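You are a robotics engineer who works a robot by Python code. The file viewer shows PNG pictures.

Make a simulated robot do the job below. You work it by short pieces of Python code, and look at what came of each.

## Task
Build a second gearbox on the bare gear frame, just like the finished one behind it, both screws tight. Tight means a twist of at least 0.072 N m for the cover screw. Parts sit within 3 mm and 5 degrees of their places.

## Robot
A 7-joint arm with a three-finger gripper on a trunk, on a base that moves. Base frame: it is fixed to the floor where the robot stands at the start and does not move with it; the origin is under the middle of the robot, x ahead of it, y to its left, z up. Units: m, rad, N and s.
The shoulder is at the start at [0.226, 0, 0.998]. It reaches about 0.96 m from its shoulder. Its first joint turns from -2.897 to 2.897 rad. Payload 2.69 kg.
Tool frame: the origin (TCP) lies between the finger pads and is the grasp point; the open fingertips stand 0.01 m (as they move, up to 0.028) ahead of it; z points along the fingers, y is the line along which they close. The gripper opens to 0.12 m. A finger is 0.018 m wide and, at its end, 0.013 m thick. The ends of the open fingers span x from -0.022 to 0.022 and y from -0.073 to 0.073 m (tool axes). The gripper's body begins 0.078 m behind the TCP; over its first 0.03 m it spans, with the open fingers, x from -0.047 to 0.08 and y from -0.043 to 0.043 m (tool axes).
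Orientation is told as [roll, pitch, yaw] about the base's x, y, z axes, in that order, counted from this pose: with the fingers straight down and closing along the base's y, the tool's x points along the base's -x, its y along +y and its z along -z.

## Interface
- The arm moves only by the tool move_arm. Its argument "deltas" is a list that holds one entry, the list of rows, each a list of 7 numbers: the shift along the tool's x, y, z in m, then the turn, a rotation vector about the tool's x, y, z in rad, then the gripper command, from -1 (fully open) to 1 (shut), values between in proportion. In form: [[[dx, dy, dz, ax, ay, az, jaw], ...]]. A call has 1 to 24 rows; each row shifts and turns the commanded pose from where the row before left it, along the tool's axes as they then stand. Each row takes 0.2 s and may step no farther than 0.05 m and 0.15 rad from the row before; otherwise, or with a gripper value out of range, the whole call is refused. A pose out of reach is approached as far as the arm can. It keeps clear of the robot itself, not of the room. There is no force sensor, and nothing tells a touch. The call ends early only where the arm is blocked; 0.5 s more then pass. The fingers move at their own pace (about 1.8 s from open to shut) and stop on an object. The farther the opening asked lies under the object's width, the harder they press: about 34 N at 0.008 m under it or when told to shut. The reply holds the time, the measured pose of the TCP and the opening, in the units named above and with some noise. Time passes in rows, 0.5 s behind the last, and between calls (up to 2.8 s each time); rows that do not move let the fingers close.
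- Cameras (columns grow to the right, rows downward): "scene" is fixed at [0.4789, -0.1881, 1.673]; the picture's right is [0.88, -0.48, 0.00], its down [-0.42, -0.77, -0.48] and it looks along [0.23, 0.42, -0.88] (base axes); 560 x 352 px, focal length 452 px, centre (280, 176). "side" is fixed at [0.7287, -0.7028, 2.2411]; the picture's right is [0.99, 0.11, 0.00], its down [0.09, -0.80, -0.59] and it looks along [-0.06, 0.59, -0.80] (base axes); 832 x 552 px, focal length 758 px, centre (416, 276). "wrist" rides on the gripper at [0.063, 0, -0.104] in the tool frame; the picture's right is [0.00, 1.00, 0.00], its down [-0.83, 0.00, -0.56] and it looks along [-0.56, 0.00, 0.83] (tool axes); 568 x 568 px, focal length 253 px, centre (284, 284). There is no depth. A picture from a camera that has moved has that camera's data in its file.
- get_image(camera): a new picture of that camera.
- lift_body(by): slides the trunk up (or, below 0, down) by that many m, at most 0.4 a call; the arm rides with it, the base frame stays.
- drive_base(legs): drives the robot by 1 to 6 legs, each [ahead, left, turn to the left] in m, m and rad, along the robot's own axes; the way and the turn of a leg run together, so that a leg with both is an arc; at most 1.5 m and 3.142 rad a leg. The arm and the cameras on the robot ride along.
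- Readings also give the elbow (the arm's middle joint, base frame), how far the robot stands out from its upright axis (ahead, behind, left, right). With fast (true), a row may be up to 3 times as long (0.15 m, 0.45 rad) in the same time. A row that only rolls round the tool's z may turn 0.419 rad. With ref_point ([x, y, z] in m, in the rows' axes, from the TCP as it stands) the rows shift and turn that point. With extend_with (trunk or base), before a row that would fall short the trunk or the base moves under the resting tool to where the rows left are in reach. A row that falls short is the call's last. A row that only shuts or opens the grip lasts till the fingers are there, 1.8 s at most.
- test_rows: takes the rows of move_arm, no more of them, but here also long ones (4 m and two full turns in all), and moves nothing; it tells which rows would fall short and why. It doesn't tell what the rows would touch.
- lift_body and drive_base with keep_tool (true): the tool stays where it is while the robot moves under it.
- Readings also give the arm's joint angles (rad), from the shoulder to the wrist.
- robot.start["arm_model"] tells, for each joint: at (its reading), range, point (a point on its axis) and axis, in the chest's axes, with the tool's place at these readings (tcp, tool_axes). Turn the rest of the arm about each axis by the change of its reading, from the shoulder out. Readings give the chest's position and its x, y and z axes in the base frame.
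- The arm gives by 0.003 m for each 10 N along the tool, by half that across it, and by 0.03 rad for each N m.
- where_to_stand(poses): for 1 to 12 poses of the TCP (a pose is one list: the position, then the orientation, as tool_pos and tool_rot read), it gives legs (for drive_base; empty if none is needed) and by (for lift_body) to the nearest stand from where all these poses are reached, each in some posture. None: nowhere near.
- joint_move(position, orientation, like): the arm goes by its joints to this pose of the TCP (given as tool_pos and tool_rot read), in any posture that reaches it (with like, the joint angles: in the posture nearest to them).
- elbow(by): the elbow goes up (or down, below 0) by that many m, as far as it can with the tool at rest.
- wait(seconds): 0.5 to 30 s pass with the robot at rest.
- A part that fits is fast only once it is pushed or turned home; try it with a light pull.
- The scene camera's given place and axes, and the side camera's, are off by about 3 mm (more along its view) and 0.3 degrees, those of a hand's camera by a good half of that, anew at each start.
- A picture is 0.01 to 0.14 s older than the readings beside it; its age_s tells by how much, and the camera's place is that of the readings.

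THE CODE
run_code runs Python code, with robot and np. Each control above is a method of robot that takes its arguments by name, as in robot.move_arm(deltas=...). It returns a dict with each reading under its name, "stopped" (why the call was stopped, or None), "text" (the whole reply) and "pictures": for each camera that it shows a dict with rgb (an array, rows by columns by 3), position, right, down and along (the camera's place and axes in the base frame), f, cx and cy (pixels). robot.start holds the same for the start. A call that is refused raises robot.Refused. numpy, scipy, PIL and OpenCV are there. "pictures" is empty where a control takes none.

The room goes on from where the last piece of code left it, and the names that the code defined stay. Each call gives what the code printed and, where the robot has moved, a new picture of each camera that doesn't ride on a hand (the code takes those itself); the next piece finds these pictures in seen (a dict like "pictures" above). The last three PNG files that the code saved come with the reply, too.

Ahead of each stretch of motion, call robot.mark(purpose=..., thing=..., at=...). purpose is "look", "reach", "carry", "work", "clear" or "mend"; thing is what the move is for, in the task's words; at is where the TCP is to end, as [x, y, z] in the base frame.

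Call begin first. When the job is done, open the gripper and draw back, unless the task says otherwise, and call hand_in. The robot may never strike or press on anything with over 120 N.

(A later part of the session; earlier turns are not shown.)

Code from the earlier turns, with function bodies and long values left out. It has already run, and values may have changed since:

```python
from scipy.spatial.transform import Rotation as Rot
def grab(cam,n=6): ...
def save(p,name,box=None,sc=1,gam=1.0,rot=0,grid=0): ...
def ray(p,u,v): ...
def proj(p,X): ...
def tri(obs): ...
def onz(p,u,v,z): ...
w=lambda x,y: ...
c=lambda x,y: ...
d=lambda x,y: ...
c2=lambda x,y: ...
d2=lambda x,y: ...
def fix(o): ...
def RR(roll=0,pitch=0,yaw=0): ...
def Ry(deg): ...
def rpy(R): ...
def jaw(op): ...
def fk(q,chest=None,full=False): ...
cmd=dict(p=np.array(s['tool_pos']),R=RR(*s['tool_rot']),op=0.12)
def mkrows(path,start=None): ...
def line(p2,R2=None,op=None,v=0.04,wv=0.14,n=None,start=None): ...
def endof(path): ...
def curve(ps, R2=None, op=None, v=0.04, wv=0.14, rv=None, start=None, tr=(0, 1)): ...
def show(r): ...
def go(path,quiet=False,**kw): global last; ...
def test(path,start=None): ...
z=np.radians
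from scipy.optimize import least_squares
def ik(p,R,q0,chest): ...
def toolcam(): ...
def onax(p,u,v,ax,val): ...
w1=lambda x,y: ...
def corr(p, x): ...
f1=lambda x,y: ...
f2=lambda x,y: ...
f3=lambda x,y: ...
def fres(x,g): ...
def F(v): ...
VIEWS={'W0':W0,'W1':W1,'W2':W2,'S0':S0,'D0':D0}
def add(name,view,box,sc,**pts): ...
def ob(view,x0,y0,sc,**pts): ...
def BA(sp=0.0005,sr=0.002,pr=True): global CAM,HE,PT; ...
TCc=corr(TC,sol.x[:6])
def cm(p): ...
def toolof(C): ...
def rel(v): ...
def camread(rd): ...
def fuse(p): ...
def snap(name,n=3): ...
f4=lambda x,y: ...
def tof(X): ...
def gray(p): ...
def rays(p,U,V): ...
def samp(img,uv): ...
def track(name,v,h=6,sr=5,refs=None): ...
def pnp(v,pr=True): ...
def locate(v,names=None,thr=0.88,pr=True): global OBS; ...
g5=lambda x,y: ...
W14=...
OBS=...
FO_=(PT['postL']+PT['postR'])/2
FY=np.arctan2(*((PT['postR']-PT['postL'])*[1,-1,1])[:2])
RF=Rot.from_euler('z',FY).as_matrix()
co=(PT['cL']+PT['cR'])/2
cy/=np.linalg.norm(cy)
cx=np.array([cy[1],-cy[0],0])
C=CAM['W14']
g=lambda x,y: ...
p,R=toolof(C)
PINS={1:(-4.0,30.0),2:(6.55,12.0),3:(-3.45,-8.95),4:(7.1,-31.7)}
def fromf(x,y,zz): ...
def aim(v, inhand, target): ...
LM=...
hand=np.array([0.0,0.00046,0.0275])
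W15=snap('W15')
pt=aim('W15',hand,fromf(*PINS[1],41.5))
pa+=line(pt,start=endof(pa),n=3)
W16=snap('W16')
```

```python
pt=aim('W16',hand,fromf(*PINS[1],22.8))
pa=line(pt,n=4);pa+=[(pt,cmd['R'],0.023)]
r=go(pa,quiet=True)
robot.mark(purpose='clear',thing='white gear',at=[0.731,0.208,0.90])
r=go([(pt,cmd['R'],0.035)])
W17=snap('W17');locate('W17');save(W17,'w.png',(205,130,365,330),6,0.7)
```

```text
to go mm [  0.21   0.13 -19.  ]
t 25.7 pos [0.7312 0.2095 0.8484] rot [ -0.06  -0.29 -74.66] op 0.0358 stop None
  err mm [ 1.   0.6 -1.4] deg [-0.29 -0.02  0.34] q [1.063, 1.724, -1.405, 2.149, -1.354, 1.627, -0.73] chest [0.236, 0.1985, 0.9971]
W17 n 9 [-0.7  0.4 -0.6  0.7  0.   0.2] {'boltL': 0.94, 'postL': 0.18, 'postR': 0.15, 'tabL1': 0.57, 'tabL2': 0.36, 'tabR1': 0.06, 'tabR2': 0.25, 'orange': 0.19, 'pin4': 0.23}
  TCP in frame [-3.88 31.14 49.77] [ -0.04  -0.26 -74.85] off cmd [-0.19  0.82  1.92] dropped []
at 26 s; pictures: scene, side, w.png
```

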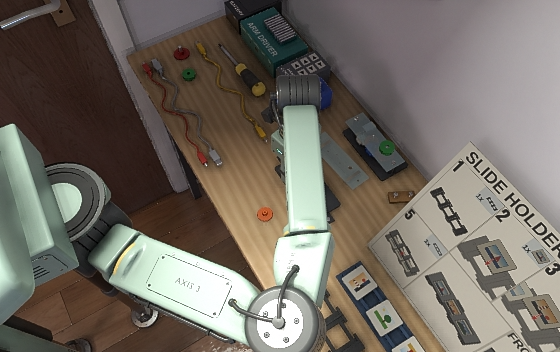

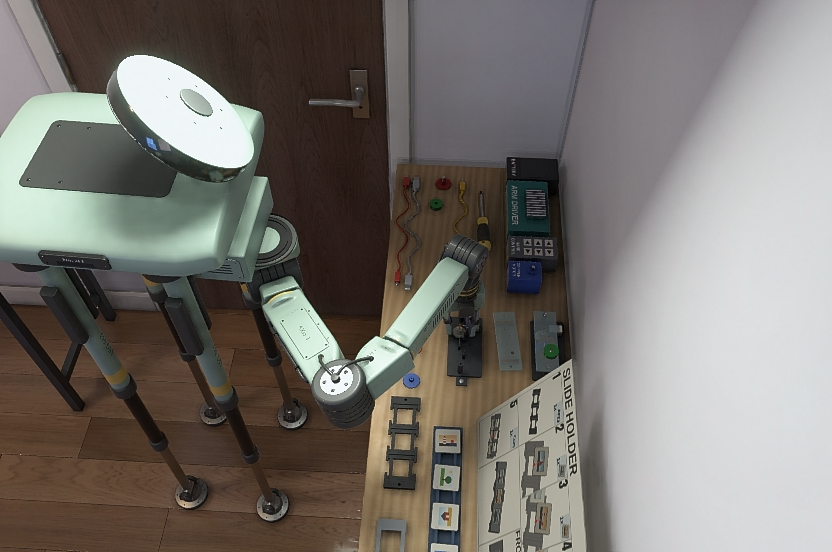

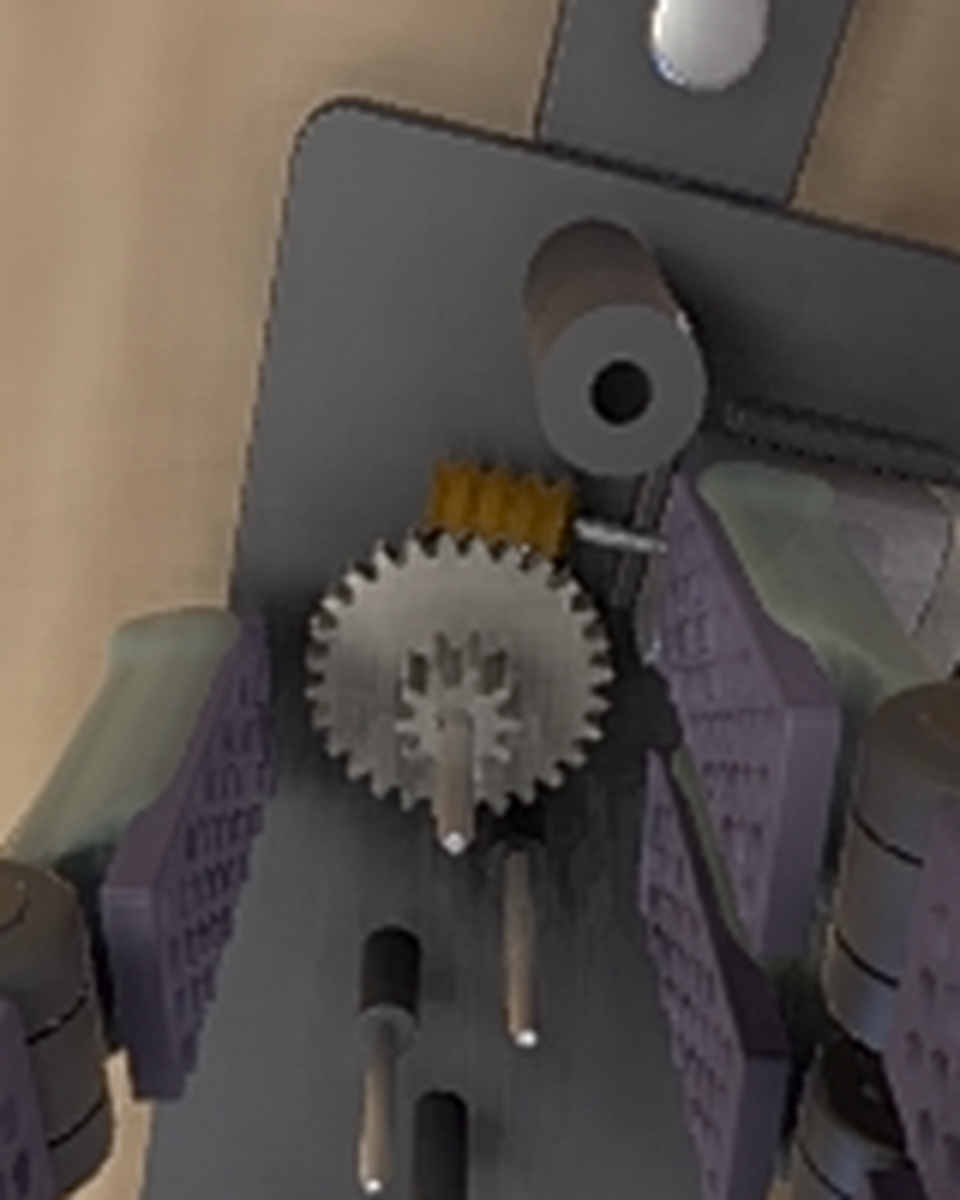

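```python
g=lambda x,y:(205+x/6,130+y/6)
def hat(C,uv,xy):
    # height at which the ray passes the upright line through frame point xy
    o,d=ray(C,*uv);P=fromf(*xy,0);t=(P[:2]-o[:2])@d[:2]/(d[:2]@d[:2]);return tof(o+d*t)
C=CAM['W17']
print('disc',hat(C,g(459,672),PINS[1]),'tip',hat(C,g(456,842),PINS[1]))
for zz in (14,15,17,20):
    a,b=onz(C,*g(304,675),0.802+zz/1e3),onz(C,*g(614,675),0.802+zz/1e3);print(zz,np.linalg.norm(a-b),tof(onz(C,*g(459,535),0.802+zz/1e3)),tof(onz(C,*g(462,815),0.802+zz/1e3)))
print('pin2',hat(C,g(526,1038),PINS[2]),hat(C,g(516,858),PINS[2]),'pin3',hat(C,g(373,1186),PINS[3]),hat(C,g(386,1032),PINS[3]),'pin4 seat',hat(CAM['W16'],g(451,1112),PINS[4]))
print(tof(onz(C,*g(526,1038),0.848)),tof(onz(CAM['W16'],*g(533,908),0.848)),tof(onz(CAM['W16'],*g(397,1052),0.848)),tof(onz(C,*g(456,842),0.848)))
ob('W17',205,130,6,pin1=(456,842),pin2=(526,1038),pin3=(373,1186));ob('W16',205,130,6,pin3=(397,1052),pin2=(533,908))
ob('W0',210,240,7,pin2=(546,543),pin1=(612,516));ob('S0',265,100,7,pin2=(267,513))
ob('W14',0,0,2,blue=(316,615))
save(W14,'w.png',(130,200,190,325),9,0.8)
```

```text
disc [-4.1  29.98 13.14] tip [-4.03 29.99 45.88]
14 0.030437122535810705 [-7.19 43.84 14.  ] [-0.35 14.71 14.  ]
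15 0.030215738027943063 [-7.26 44.18 15.  ] [-0.47 15.27 15.  ]
17 0.02977296901220765 [-7.39 44.88 17.  ] [-0.7  16.39 17.  ]
20 0.029108815488604615 [-7.6  45.92 20.  ] [-1.06 18.07 20.  ]
pin2 [ 6.31 11.93 46.08] [ 6.09 11.87 15.67] pin3 [-3.43 -8.95 45.64] [-3.37 -8.94 21.91] pin4 seat [  7.01 -31.72  27.11]
[ 6.32 11.87 46.  ] [ 6.31 11.66 46.  ] [-3.4  -8.89 46.  ] [-4.04 30.06 46.  ]
at 26 s; pictures: w.png
```

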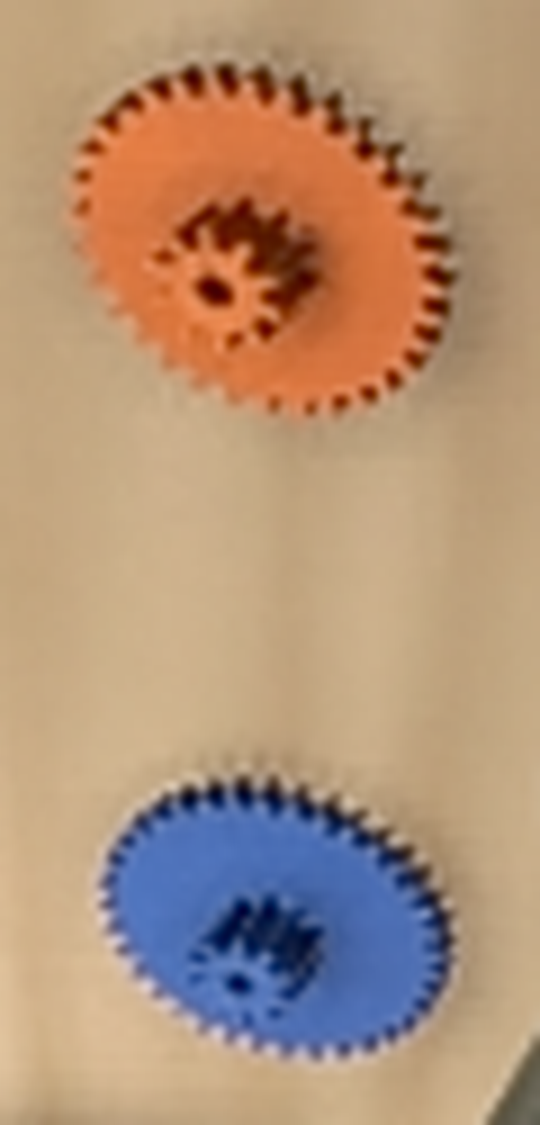

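```python
OBS=[o for o in OBS if not(o[0]=='blue' and o[1]=='W14') and not(o[0]=='boltL' and o[1] in('W15','W16','W17'))]
ob('W14',130,200,9,blue=(238,984))
BA(sp=0.0007,sr=0.0015,pr=False)
FO_=(PT['postL']+PT['postR'])/2;FY=np.arctan2(*((PT['postR']-PT['postL'])*[1,-1,1])[:2]);RF=Rot.from_euler('z',FY).as_matrix()
for k in ['pin1','pin2','pin3','pin4','postL','postR']: print(k,tof(PT[k]))
print(PT['orange'],PT['blue'])
for nm,aa in dict(orange=[(68,210),(255,420),(310,420),(445,330)],blue=[(97,900),(320,1062),(458,960),(200,1025)]).items():
    print(nm,[round(np.linalg.norm(onz(CAM['W14'],130+x/9,200+y/9,0.807)[:2]-PT[nm][:2])*1e3,1) for x,y in aa])
OFF=np.array([-0.0007,-0.0002,0])
def reach(P,yaw,op,zup=0.905,zg=0.8285,up=0.05):
    p0=cmd['p'].copy();P=np.array([P[0],P[1],zg])-OFF
    pa=line(p0+[0,0,up*0.6],v=0.02);a=endof(pa)['p']
    pa+=curve([(a[0],a[1],zup+0.015),(P[0],P[1],zup+0.015),P+[0,0,0.018]],Ry(yaw),op,start=endof(pa),v=0.03,tr=(0.15,0.85))
    pa+=line(P+[0,0,0.005],start=endof(pa),n=1);pa+=line(P,start=endof(pa),n=1)
    return pa
robot.mark(purpose='reach',thing='orange gear',at=[0.635,0.165,0.829])
pa=reach(PT['orange'],-89,0.044);print(np.array([tof(a[0]) for a in pa]));test(pa)
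```

```text
pin1 [-4.14 30.78 47.03]
pin2 [ 6.28 11.99 46.01]
pin3 [-3.4  -9.06 45.47]
pin4 [  7.1  -31.73  37.77]
postL [-0.   66.06 40.6 ]
postR [  0.   -66.06  40.36]
[0.6348 0.1652 0.8149] [0.6364 0.083  0.8154]
orange [np.float64(16.1), np.float64(17.3), np.float64(16.8), np.float64(17.9)]
blue [np.float64(18.4), np.float64(18.7), np.float64(20.6), np.float64(17.4)]
[[  -3.87   30.23   62.85]
 [  -3.87   30.23   77.85]
 [ -15.9    25.34   98.21]
 [ -38.41   16.19  104.65]
 [ -61.6     6.77  101.4 ]
 [ -82.17   -1.59   89.46]
 [ -96.01   -7.22   69.26]
 [-100.38   -8.99   44.5 ]
 [-100.38   -8.99   31.5 ]
 [-100.38   -8.99   26.5 ]]
every row is in reach
at 26 s; pictures: scene, side
```

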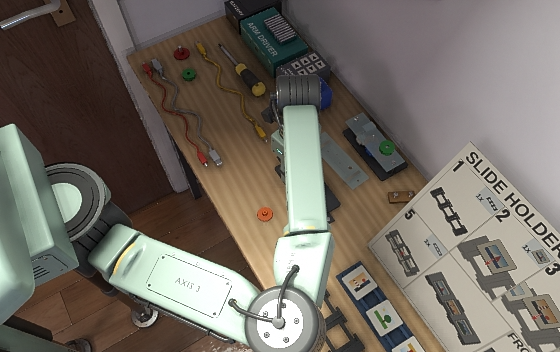

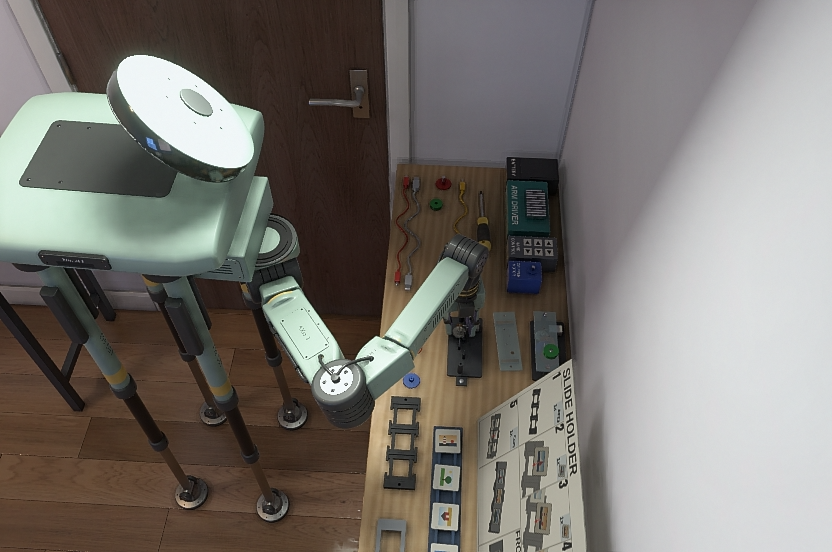

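```python
r=go(reach(PT['orange'],-89,0.044,up=0.06))
W18=snap('W18');locate('W18',LM+['blue'],0.85);save(W18,'w.png',(205,190,365,330),7,0.7)
```

```text
t 27.8 pos [0.6354 0.1643 0.8289] rot [ -0.17  -0.17 -89.15] op 0.0444 stop None
  err mm [-0.1 -1.1  0.4] deg [-0.17  0.17 -0.15] q [1.354, 1.698, -1.388, 2.452, -1.346, 1.59, -0.473] chest [0.2359, 0.1984, 0.9971]
W18 n 3 [-0.6  0.6  0.3  0.5  0.9 -1.2] {'postR': 0.07, 'orange': 0.26, 'blue': 0.27}
  TCP in frame [-101.54   -9.57   28.44] [ -0.21  -0.17 -89.13] off cmd [-1.13 -0.63  1.94] dropped []
at 28 s; pictures: scene, side, w.png
```

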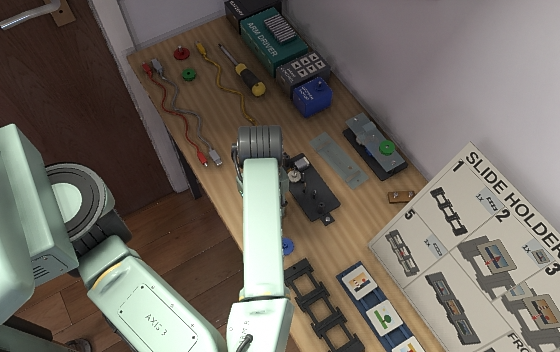

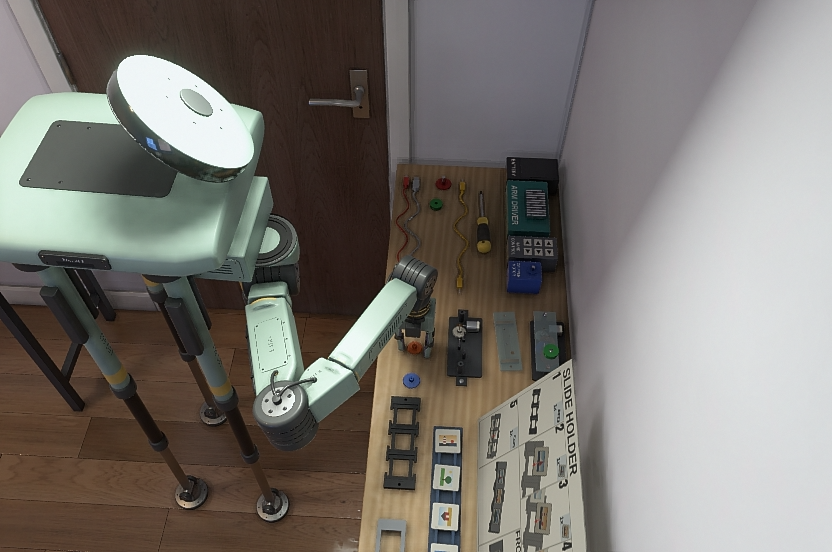

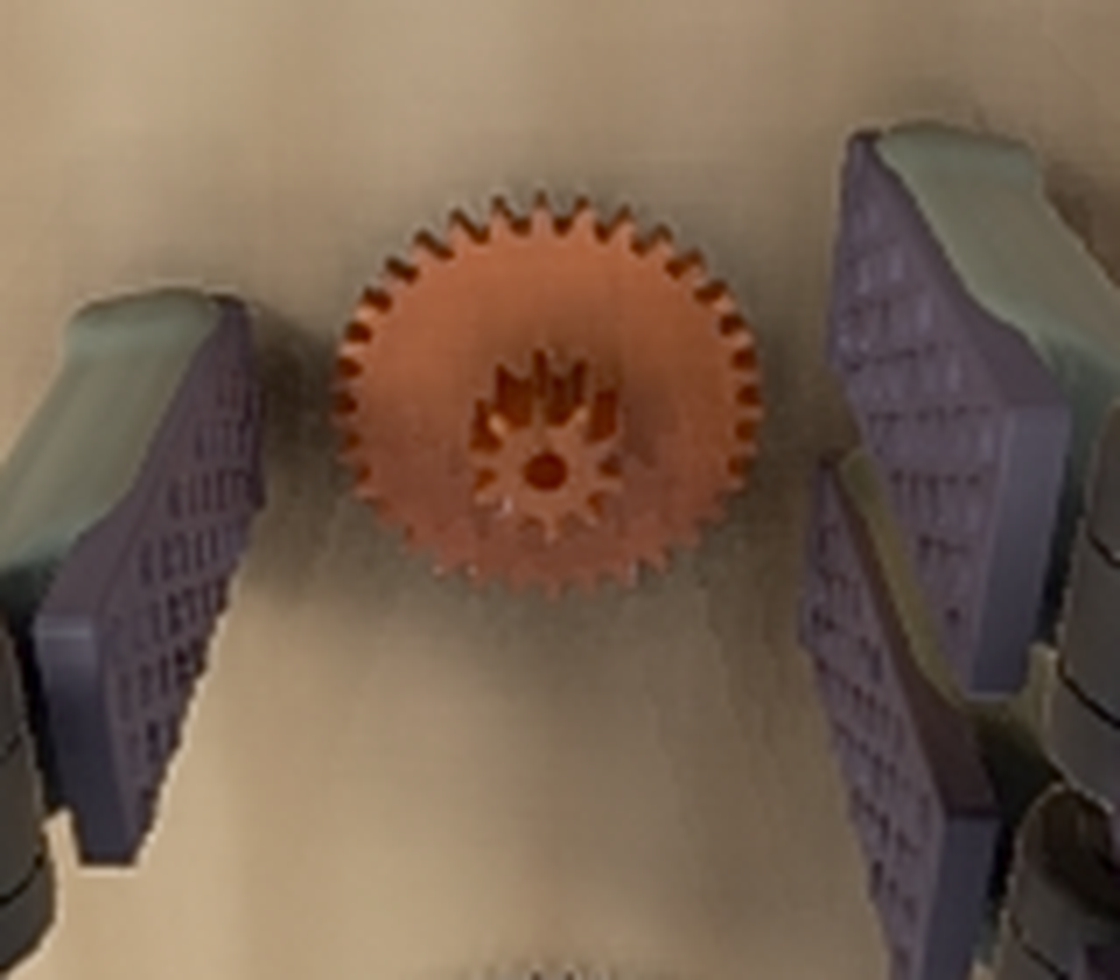

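```python
PINS[2]=(6.35,11.95)
def holehand(v,u,vv,zt=0.0155):
    h=onax(TCc,u,vv,2,zt);print('  hole in hand',h*1e3);return np.array([h[0],h[1],0.0275])
def darkspot(p,u,v,r=4):
    I=gray(p);uu,vv=np.meshgrid(np.arange(int(u)-r-2,int(u)+r+3),np.arange(int(v)-r-2,int(v)+r+3))
    for i in range(4):
        m=(uu+0.5-u)**2+(vv+0.5-v)**2<r*r;A=I[vv,uu];th=(A[m].min()+np.percentile(A[m],80))/2
        wgt=np.clip((th-A)/(th-A[m].min())+0.3,0,1)*m;u,v=((uu+0.5)*wgt).sum()/wgt.sum(),((vv+0.5)*wgt).sum()/wgt.sum()
    return u,v
def carry(pin,yaw,zb=51):
    p0=cmd['p'].copy();P=fromf(*pin,zb+27.5)-OFF-[0,0,0.002]
    pa=curve([(p0[0],p0[1],0.925),(P[0],P[1],0.93),P+[0,0,0.008]],Ry(yaw),v=0.03,tr=(0.15,0.85))
    return pa+line(P,start=endof(pa),n=1)
r=go([(cmd['p'].copy(),cmd['R'],0.0265)])
assert 0.028<r['opening']<0.034
robot.mark(purpose='carry',thing='orange gear',at=list(fromf(*PINS[2],44)))
r=go(carry(PINS[2],-89))
W19=snap('W19');locate('W19',LM[:14]+['blue','pin4','mcap','pin3']);save(W19,'w.png',(205,130,365,330),6,0.7)
uv=darkspot(W19,283,257);print(uv,darkspot(W15,283,257));hand=holehand('W19',*uv);aim('W19',hand,fromf(*PINS[2],49))
```

```text
t 28.6 pos [0.6354 0.1644 0.829 ] rot [ -0.17  -0.17 -89.15] op 0.0301 stop None
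  err mm [-0.1 -1.   0.5] deg [-0.17  0.17 -0.15] q [1.354, 1.698, -1.388, 2.452, -1.346, 1.59, -0.473] chest [0.2359, 0.1985, 0.9971]
t 30.5 pos [0.7422 0.1901 0.8784] rot [ -0.06  -0.17 -89.04] op 0.0301 stop None
  err mm [ 0.3 -1.2 -0.1] deg [-0.17  0.05 -0.04] q [1.096, 1.78, -1.37, 2.087, -1.288, 1.639, -0.564] chest [0.2359, 0.1985, 0.9971]
W19 n 9 [-0.7 -0.1 -0.1  0.1  0.  -0.2] {'postL': 0.39, 'postR': 0.31, 'tabL1': 0.19, 'tabL2': 0.57, 'tabR2': 0.63, 'cH': 0.37, 'blue': 0.19, 'pin4': 0.38, 'pin3': 0.1}
  TCP in frame [ 6.55 11.38 78.36] [ -0.05  -0.2  -89.13] off cmd [-0.48 -0.76  1.86] dropped ['boltL', 'mcap']
(np.float64(282.6376483989819), np.float64(257.6311250734208)) (np.float64(282.7249294650901), np.float64(257.40775891815764))
  hole in hand [-0.2326  0.3441 15.5   ]
  to go mm [-0.55  0.89 -1.86]
at 30 s; pictures: scene, side, w.png
```

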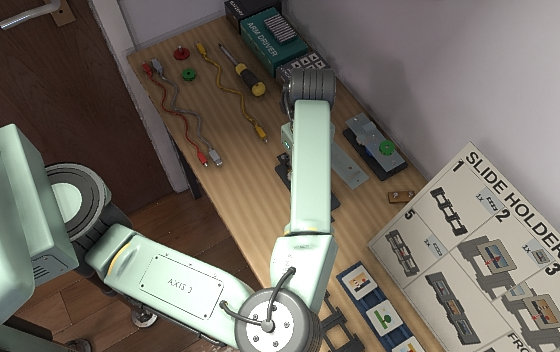

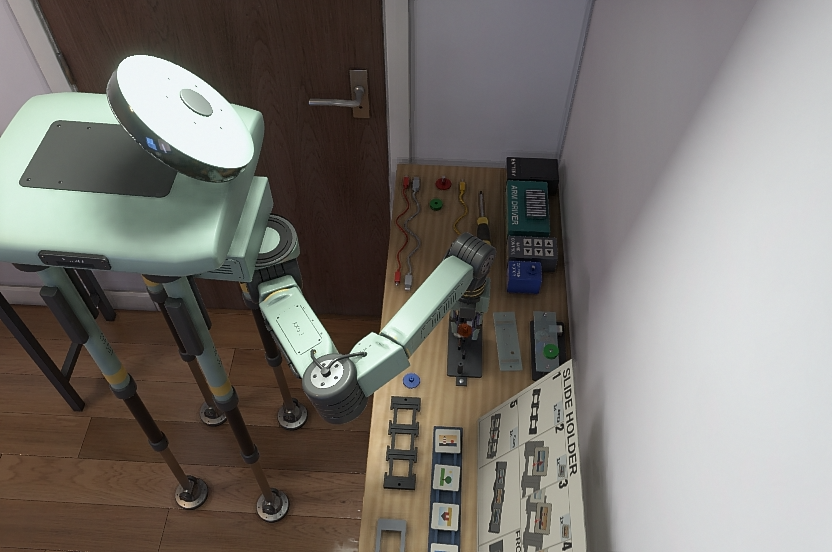

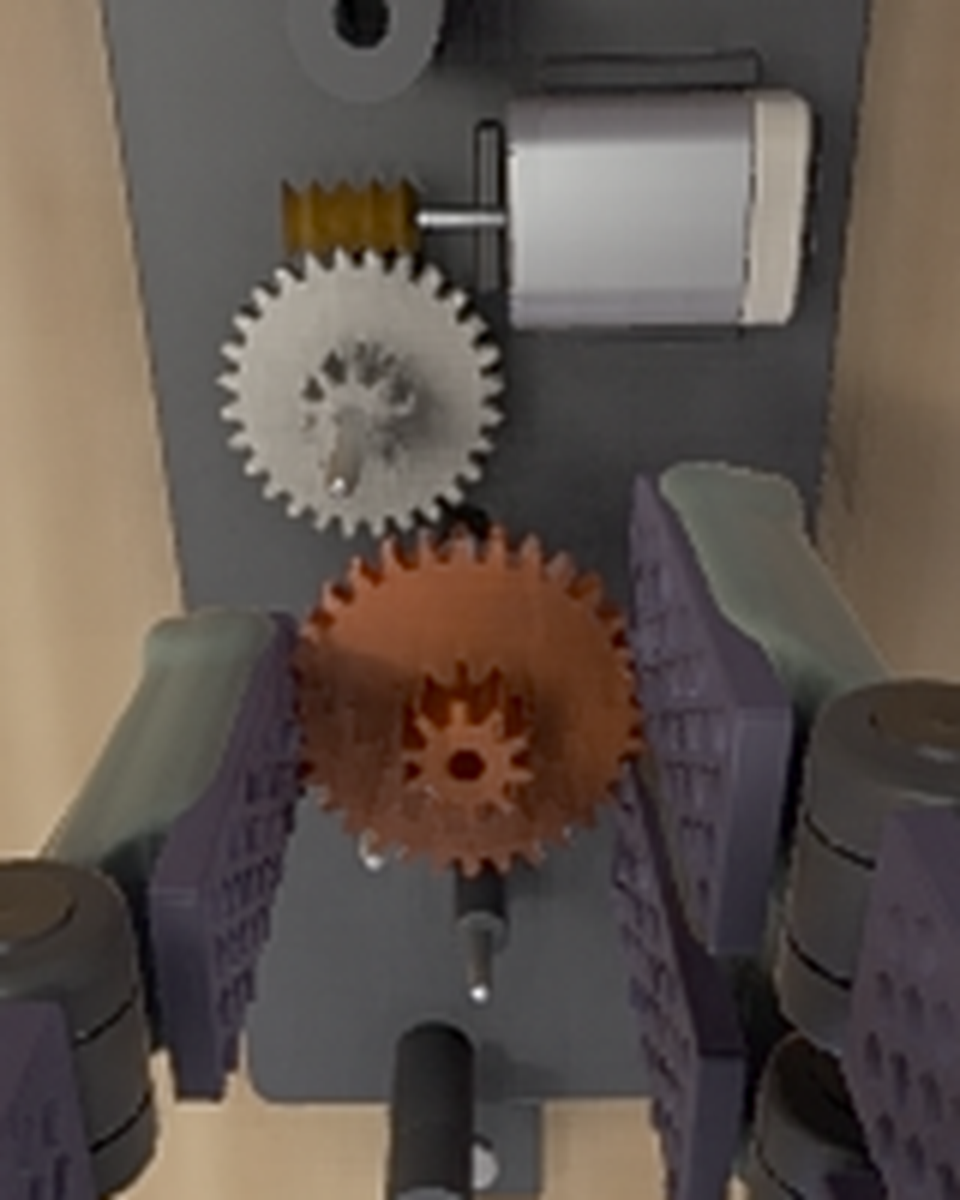

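```python
pt=aim('W19',hand,fromf(*PINS[2],41.5))
pa=line(pt+[0,0,0.007],n=1);pa+=line(pt,start=endof(pa),n=3)
r=go(pa)
LMF=LM[:14]+['blue','pin4']
W20=snap('W20');locate('W20',LMF);aim('W20',hand,fromf(*PINS[2],41.5));print(darkspot(W20,283,257));save(W20,'w.png',(205,170,365,330),6,0.7)
```

```text
to go mm [-0.55  0.89 -9.36]
t 31.7 pos [0.7424 0.1925 0.8724] rot [  0.11   0.   -88.98] op 0.0301 stop None
  err mm [1.1 0.3 3.3] deg [ 0.   -0.11  0.02] q [1.093, 1.775, -1.382, 2.096, -1.302, 1.628, -0.555] chest [0.235, 0.1966, 0.9991]
W20 n 8 [-0.7 -0.1 -0.3  0.6  0.2  1.3] {'postL': 0.23, 'postR': 0.14, 'tabL1': 0.35, 'tabL2': 0.88, 'tabR2': 0.58, 'cH': 0.19, 'blue': 0.12, 'pin4': 0.17}
  TCP in frame [ 6.2  13.36 72.84] [  0.16  -0.1  -89.15] off cmd [-0.36  0.31  5.69] dropped ['boltL']
  to go mm [-0.21 -1.13 -3.84]
(np.float64(282.6013794839805), np.float64(255.06293355479232))
at 32 s; pictures: scene, side, w.png
```

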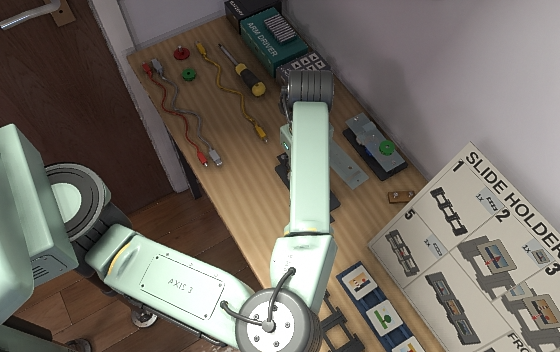

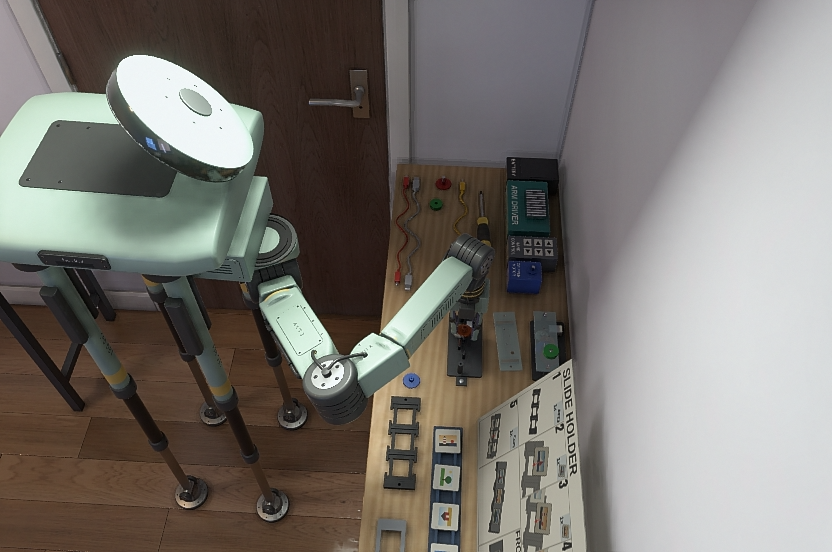

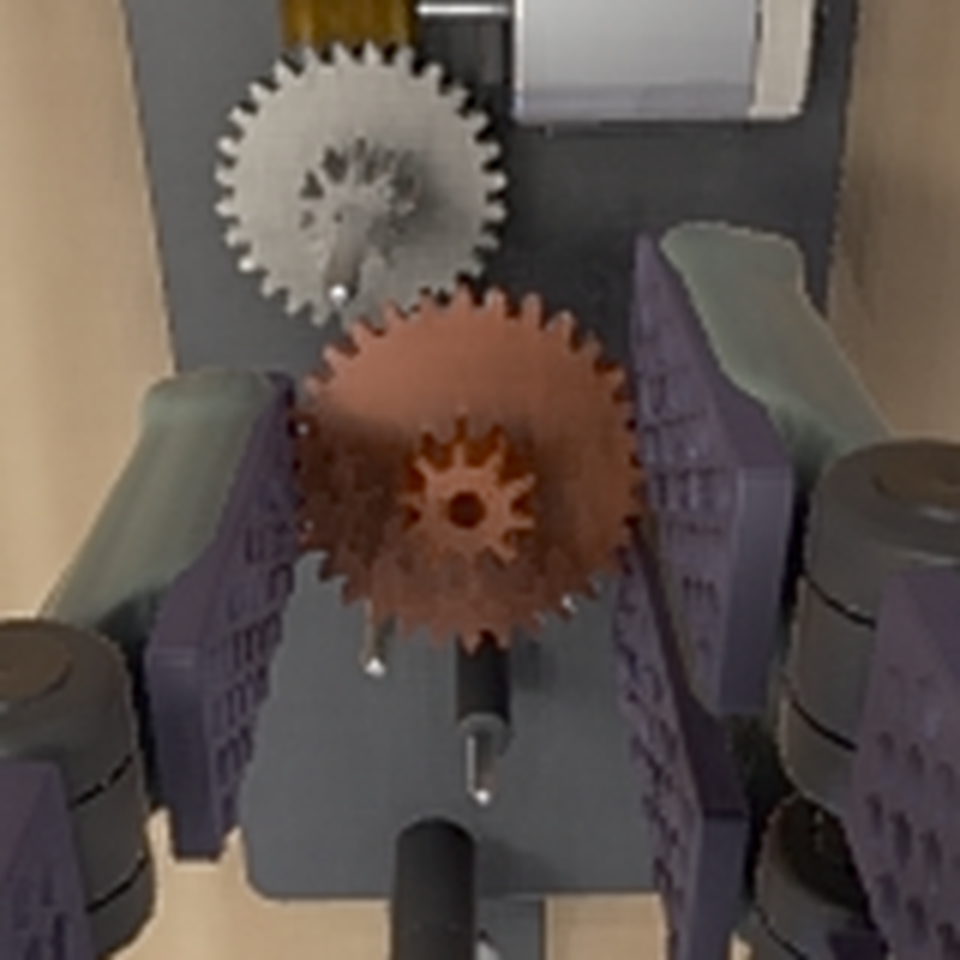

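```python
def gearv(x,Rr=0.017):
    M=Rot.from_euler('y',x[0]).as_matrix();c0=np.array([x[1],0.0003,x[2]])
    P=np.array([[Rr,0,-0.004],[-Rr,0,-0.004],[0,0,-0.012]])@M.T+c0
    return proj(TCc,P)[:,1]
save(W20,'w.png',(245,205,325,290),12,0.7);save(W19,'w2.png',(245,205,325,290),12,0.7)
for vv in ([217.8,276.3,257.6],[217.3,279.2,255.06]):
    so=least_squares(lambda x:np.r_[gearv(x)-vv,(x[2]-0.0273)/0.003],[0,0,0.0275],x_scale=[1,.01,.01]);print(np.degrees(so.x[0]),so.x[1:]*1e3,so.fun)
```

```text
1.298826066564683 [ 2.0438 24.628 ] [ 0.8292 -0.0941 -0.85   -0.8907]
-8.798166328573604 [ 0.6314 25.4244] [ 0.5223 -0.222  -0.3807 -0.6252]
at 32 s; pictures: w.png, w2.png
```

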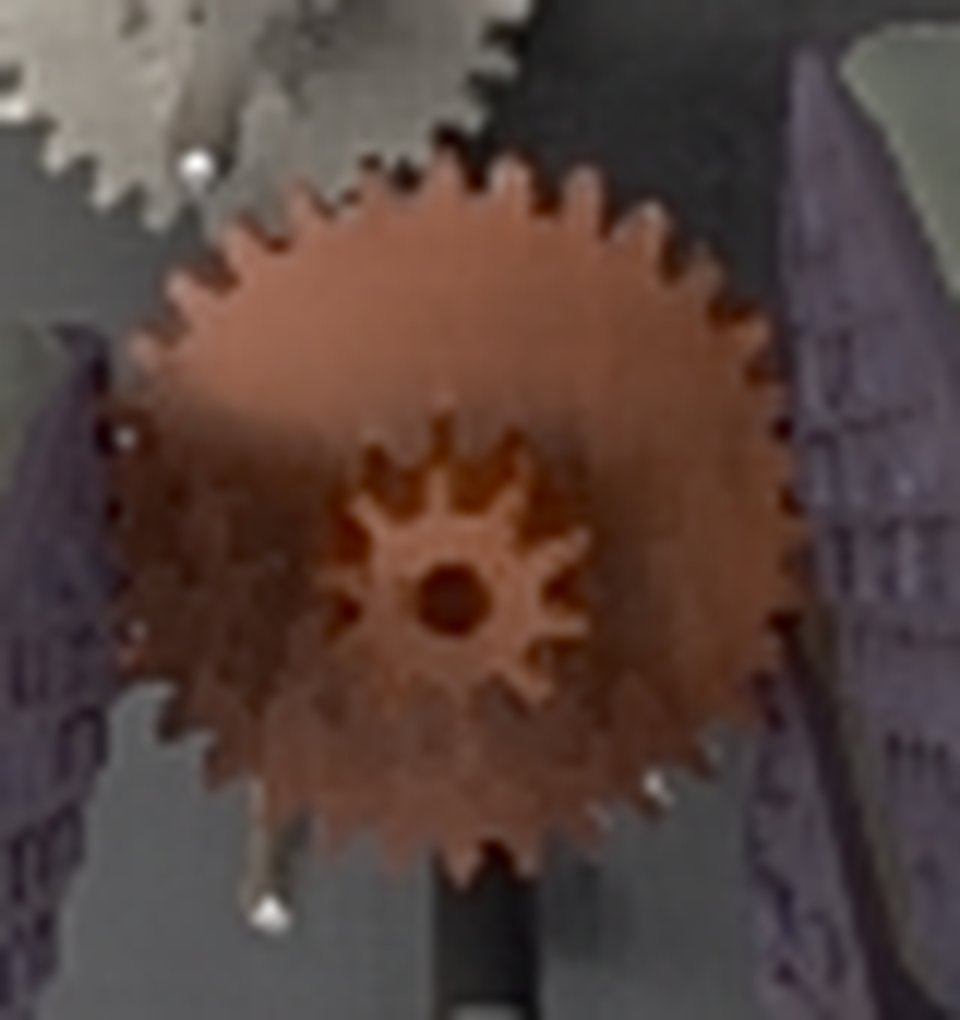

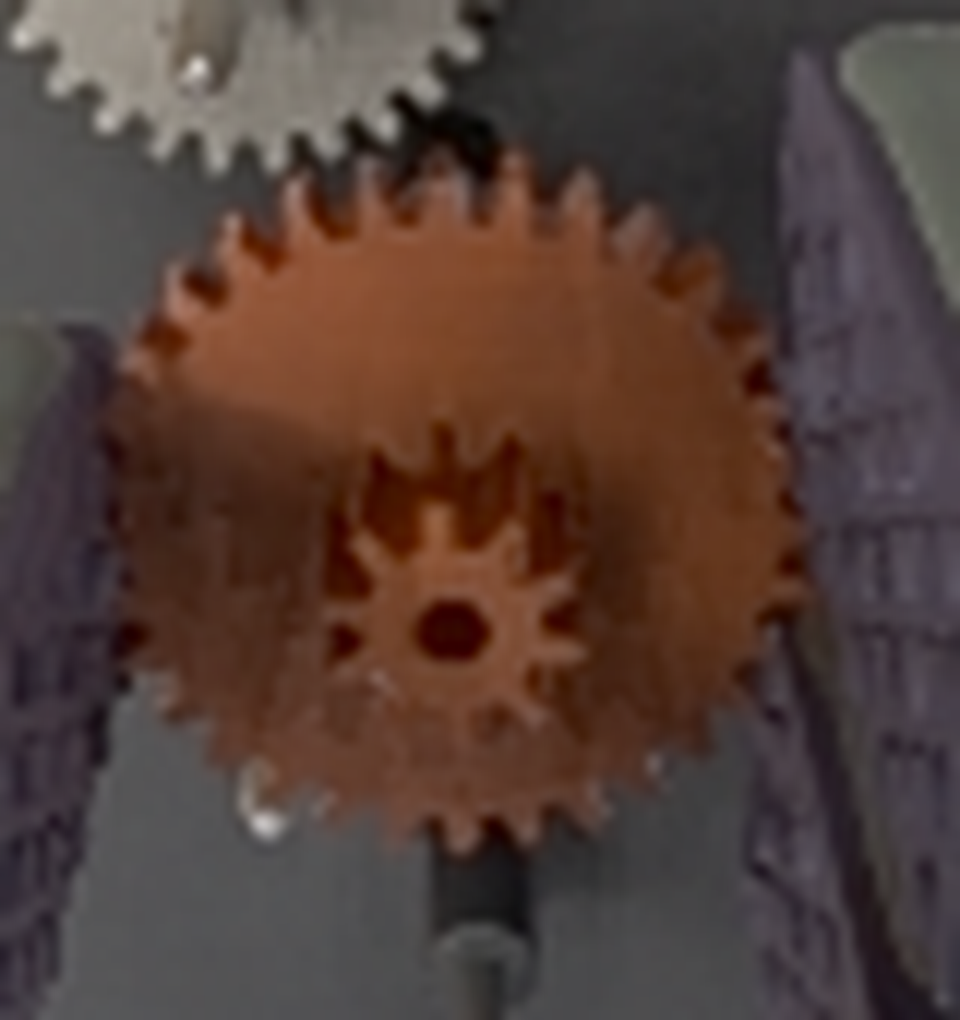

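```python
robot.mark(purpose='mend',thing='orange gear',at=list(fromf(*PINS[2],75)))
hand=np.array([-0.0007,0.00034,0.0272])
R2=cmd['R']@Rot.from_euler('y',z(8.5)).as_matrix()
offv=np.array([-0.0004,0.0,0.0019])
P=fromf(*PINS[2],48.0)-R2@hand-offv
pa=line(cmd['p']+[0,0,0.006],n=1);pa+=line(P,R2,0.0245,start=endof(pa),n=2)
r=go(pa)
W21=snap('W21');locate('W21',LMF);aim('W21',hand,fromf(*PINS[2],48));print(darkspot(W21,283,256));save(W21,'w.png',(205,170,365,330),6,0.7)
```

```text
t 32.7 pos [0.7415 0.189  0.8765] rot [ -0.06   8.37 -88.98] op 0.0301 stop None
  err mm [0.2 1.2 1.4] deg [-0.14  0.05  0.03] q [1.164, 1.698, -1.339, 2.084, -1.255, 1.59, -0.63] chest [0.2354, 0.1966, 0.9989]
W21 n 7 [ 0.1  0.2  0.4 -0.5  0.6  0.9] {'postL': 0.19, 'postR': 0.16, 'tabL1': 0.34, 'tabL2': 0.3, 'cH': 0.3, 'blue': 0.51, 'pin4': 0.19}
  TCP in frame [ 6.27  8.76 75.95] [ -0.06   8.31 -89.1 ] off cmd [-0.05  0.14  2.84] dropped ['boltL', 'tabR1', 'tabR2']
  to go mm [-0.32 -0.05 -0.93]
(np.float64(282.51832541139066), np.float64(254.58838277188644))
at 33 s; pictures: scene, side, w.png
```

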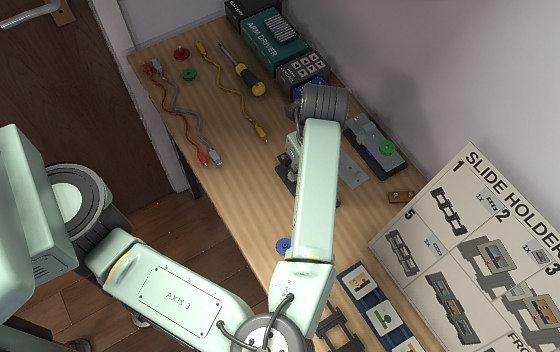

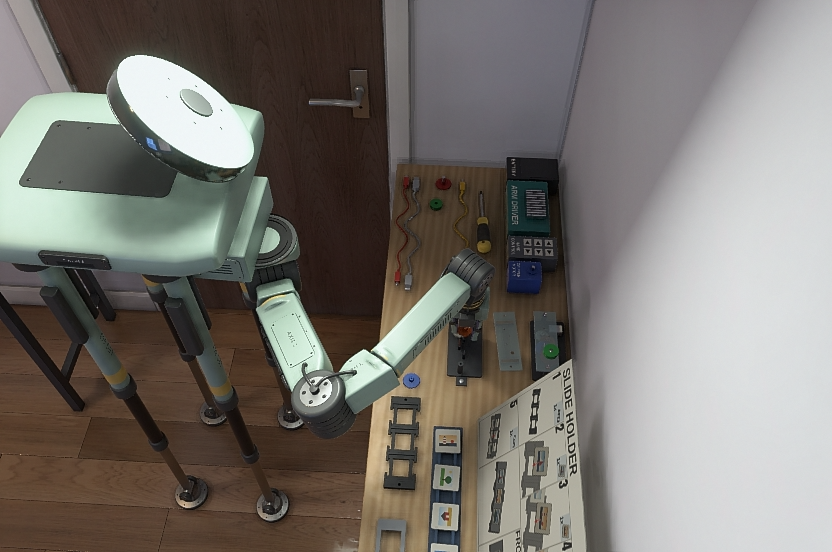

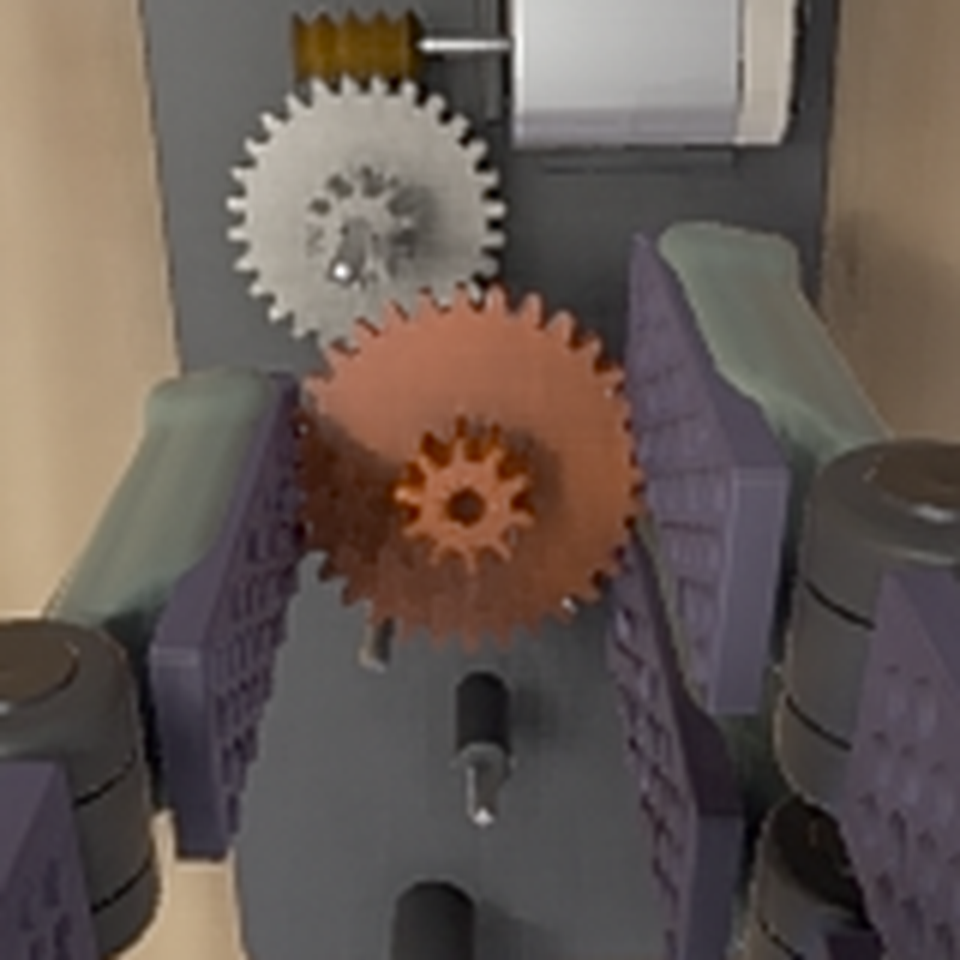

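```python
r=go(line(aim('W21',hand,fromf(*PINS[2],44.0)),n=2))
W22=snap('W22');locate('W22',LMF);aim('W22',hand,fromf(*PINS[2],44));print(darkspot(W22,283,255));save(W22,'w.png',(205,170,365,330),6,0.7)
```

```text
to go mm [-0.32 -0.05 -4.93]
t 33.3 pos [0.7409 0.1878 0.8709] rot [ -0.11   8.14 -88.98] op 0.0301 stop None
  err mm [-0.1  0.1  0.7] deg [-0.37  0.11  0.04] q [1.166, 1.693, -1.349, 2.087, -1.267, 1.585, -0.63] chest [0.2354, 0.1965, 0.9989]
W22 n 8 [-0.  -0.5 -0.1  0.5  0.2  0.1] {'postL': 0.33, 'postR': 0.22, 'tabL1': 0.18, 'tabL2': 0.47, 'tabR2': 0.76, 'cH': 0.37, 'blue': 0.4, 'pin4': 0.34}
  TCP in frame [ 6.06  8.57 70.89] [ -0.11   8.15 -89.1 ] off cmd [ 0.07 -0.01  2.72] dropped ['boltL', 'tabR1']
  to go mm [-0.1   0.22  0.13]
(np.float64(282.5354603805612), np.float64(254.56407411353644))
at 33 s; pictures: scene, side, w.png
```

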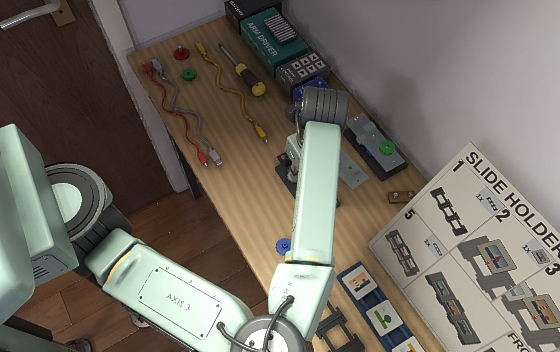

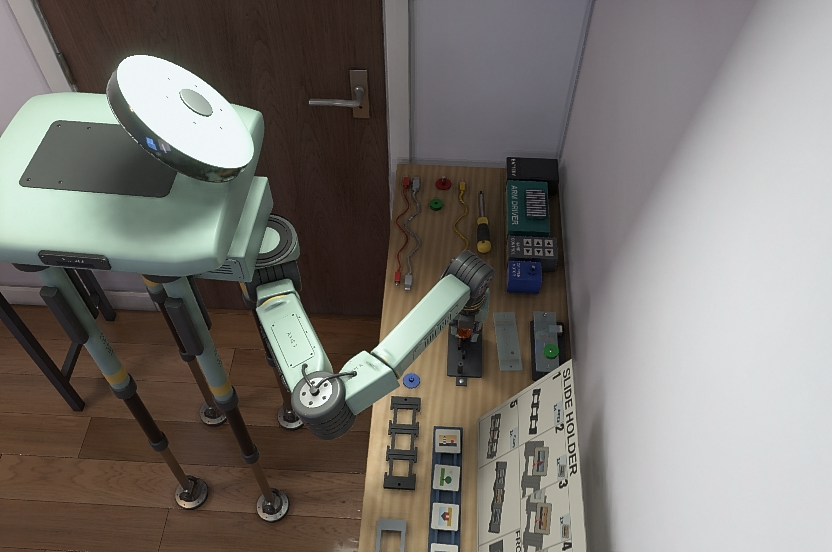

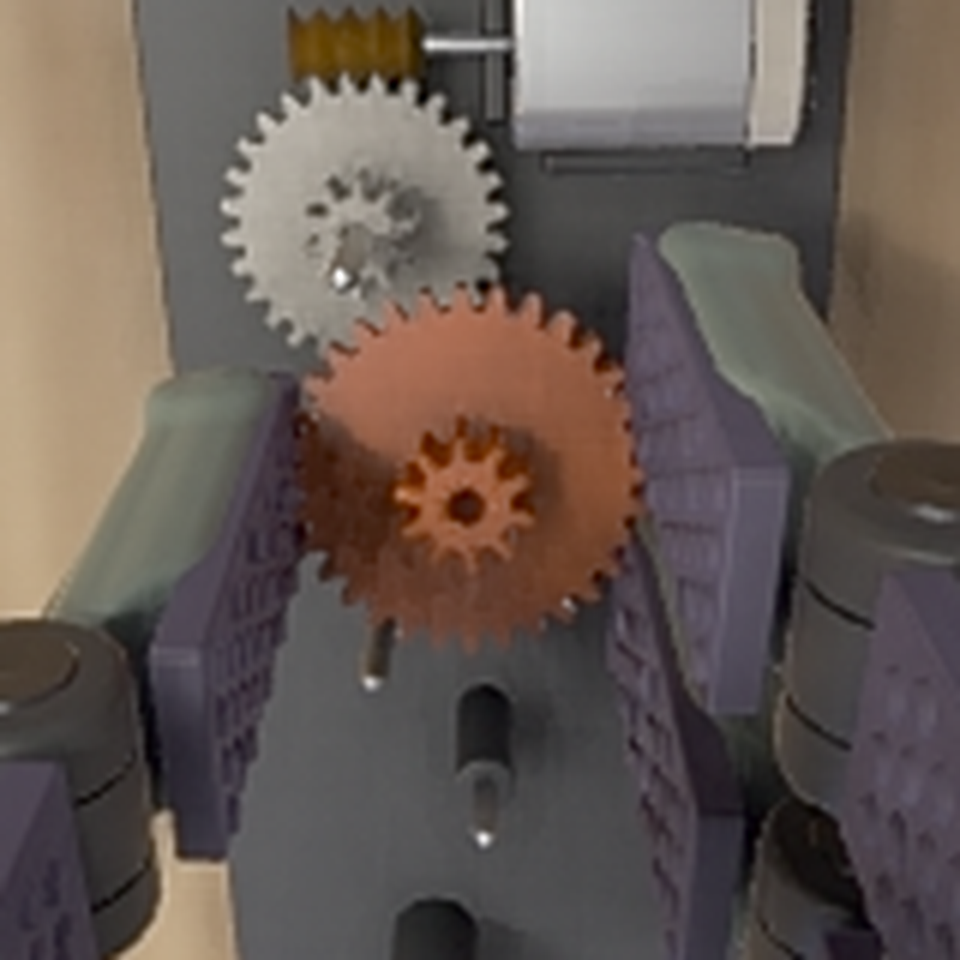

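```python
robot.mark(purpose='carry',thing='orange gear',at=list(fromf(*PINS[2],50)))
pt=cmd['p']+[0,0,-0.020]
pa=line(pt,n=4);pa+=[(pt,cmd['R'],cmd['op'])]
r=go(pa)
W23=snap('W23');locate('W23',LMF);aim('W23',hand,fromf(*PINS[2],24));save(W23,'w2.png',(205,170,365,330),6,0.7)
robot.mark(purpose='clear',thing='orange gear',at=list(fromf(*PINS[2],90)))
r=go([(pt,cmd['R'],0.039)])
W24=snap('W24');locate('W24',LMF);save(W24,'w.png',(205,170,365,330),6,0.7)
```

```text
t 34.5 pos [0.7416 0.1872 0.8513] rot [ -0.06   8.37 -89.09] op 0.0301 stop None
  err mm [ 0.6 -0.5  1.1] deg [-0.14  0.05 -0.09] q [1.171, 1.67, -1.389, 2.103, -1.306, 1.56, -0.632] chest [0.2354, 0.1967, 0.9989]
W23 n 8 [-0.4 -1.1 -0.   0.5  0.4 -1.6] {'postL': 0.19, 'postR': 0.31, 'tabL1': 0.25, 'tabL2': 0.56, 'tabR2': 0.74, 'cH': 0.24, 'blue': 0.45, 'pin4': 0.41}
  TCP in frame [ 5.96  8.07 50.85] [ -0.11   8.26 -89.06] off cmd [-0.01 -0.52  2.68] dropped ['boltL']
  to go mm [-0.02  0.68  0.17]
t 35.3 pos [0.7404 0.1876 0.8492] rot [  0.06   8.54 -88.98] op 0.0393 stop None
  err mm [-0.6 -0.1 -1. ] deg [ 0.04 -0.06  0.01] q [1.173, 1.667, -1.389, 2.108, -1.307, 1.557, -0.63] chest [0.2354, 0.1967, 0.9989]
W24 n 6 [-0.2 -0.6 -0.2  0.9  1.7 -1.2] {'postL': 0.09, 'postR': 0.08, 'tabL1': 0.14, 'tabL2': 0.38, 'cH': 0.18, 'pin4': 0.13}
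  TCP in frame [ 5.36  8.46 50.12] [  0.06   8.45 -88.98] off cmd [-0.63 -0.15  1.95] dropped ['boltL', 'tabR2']
at 35 s; pictures: scene, side, w2.png, w.png
```

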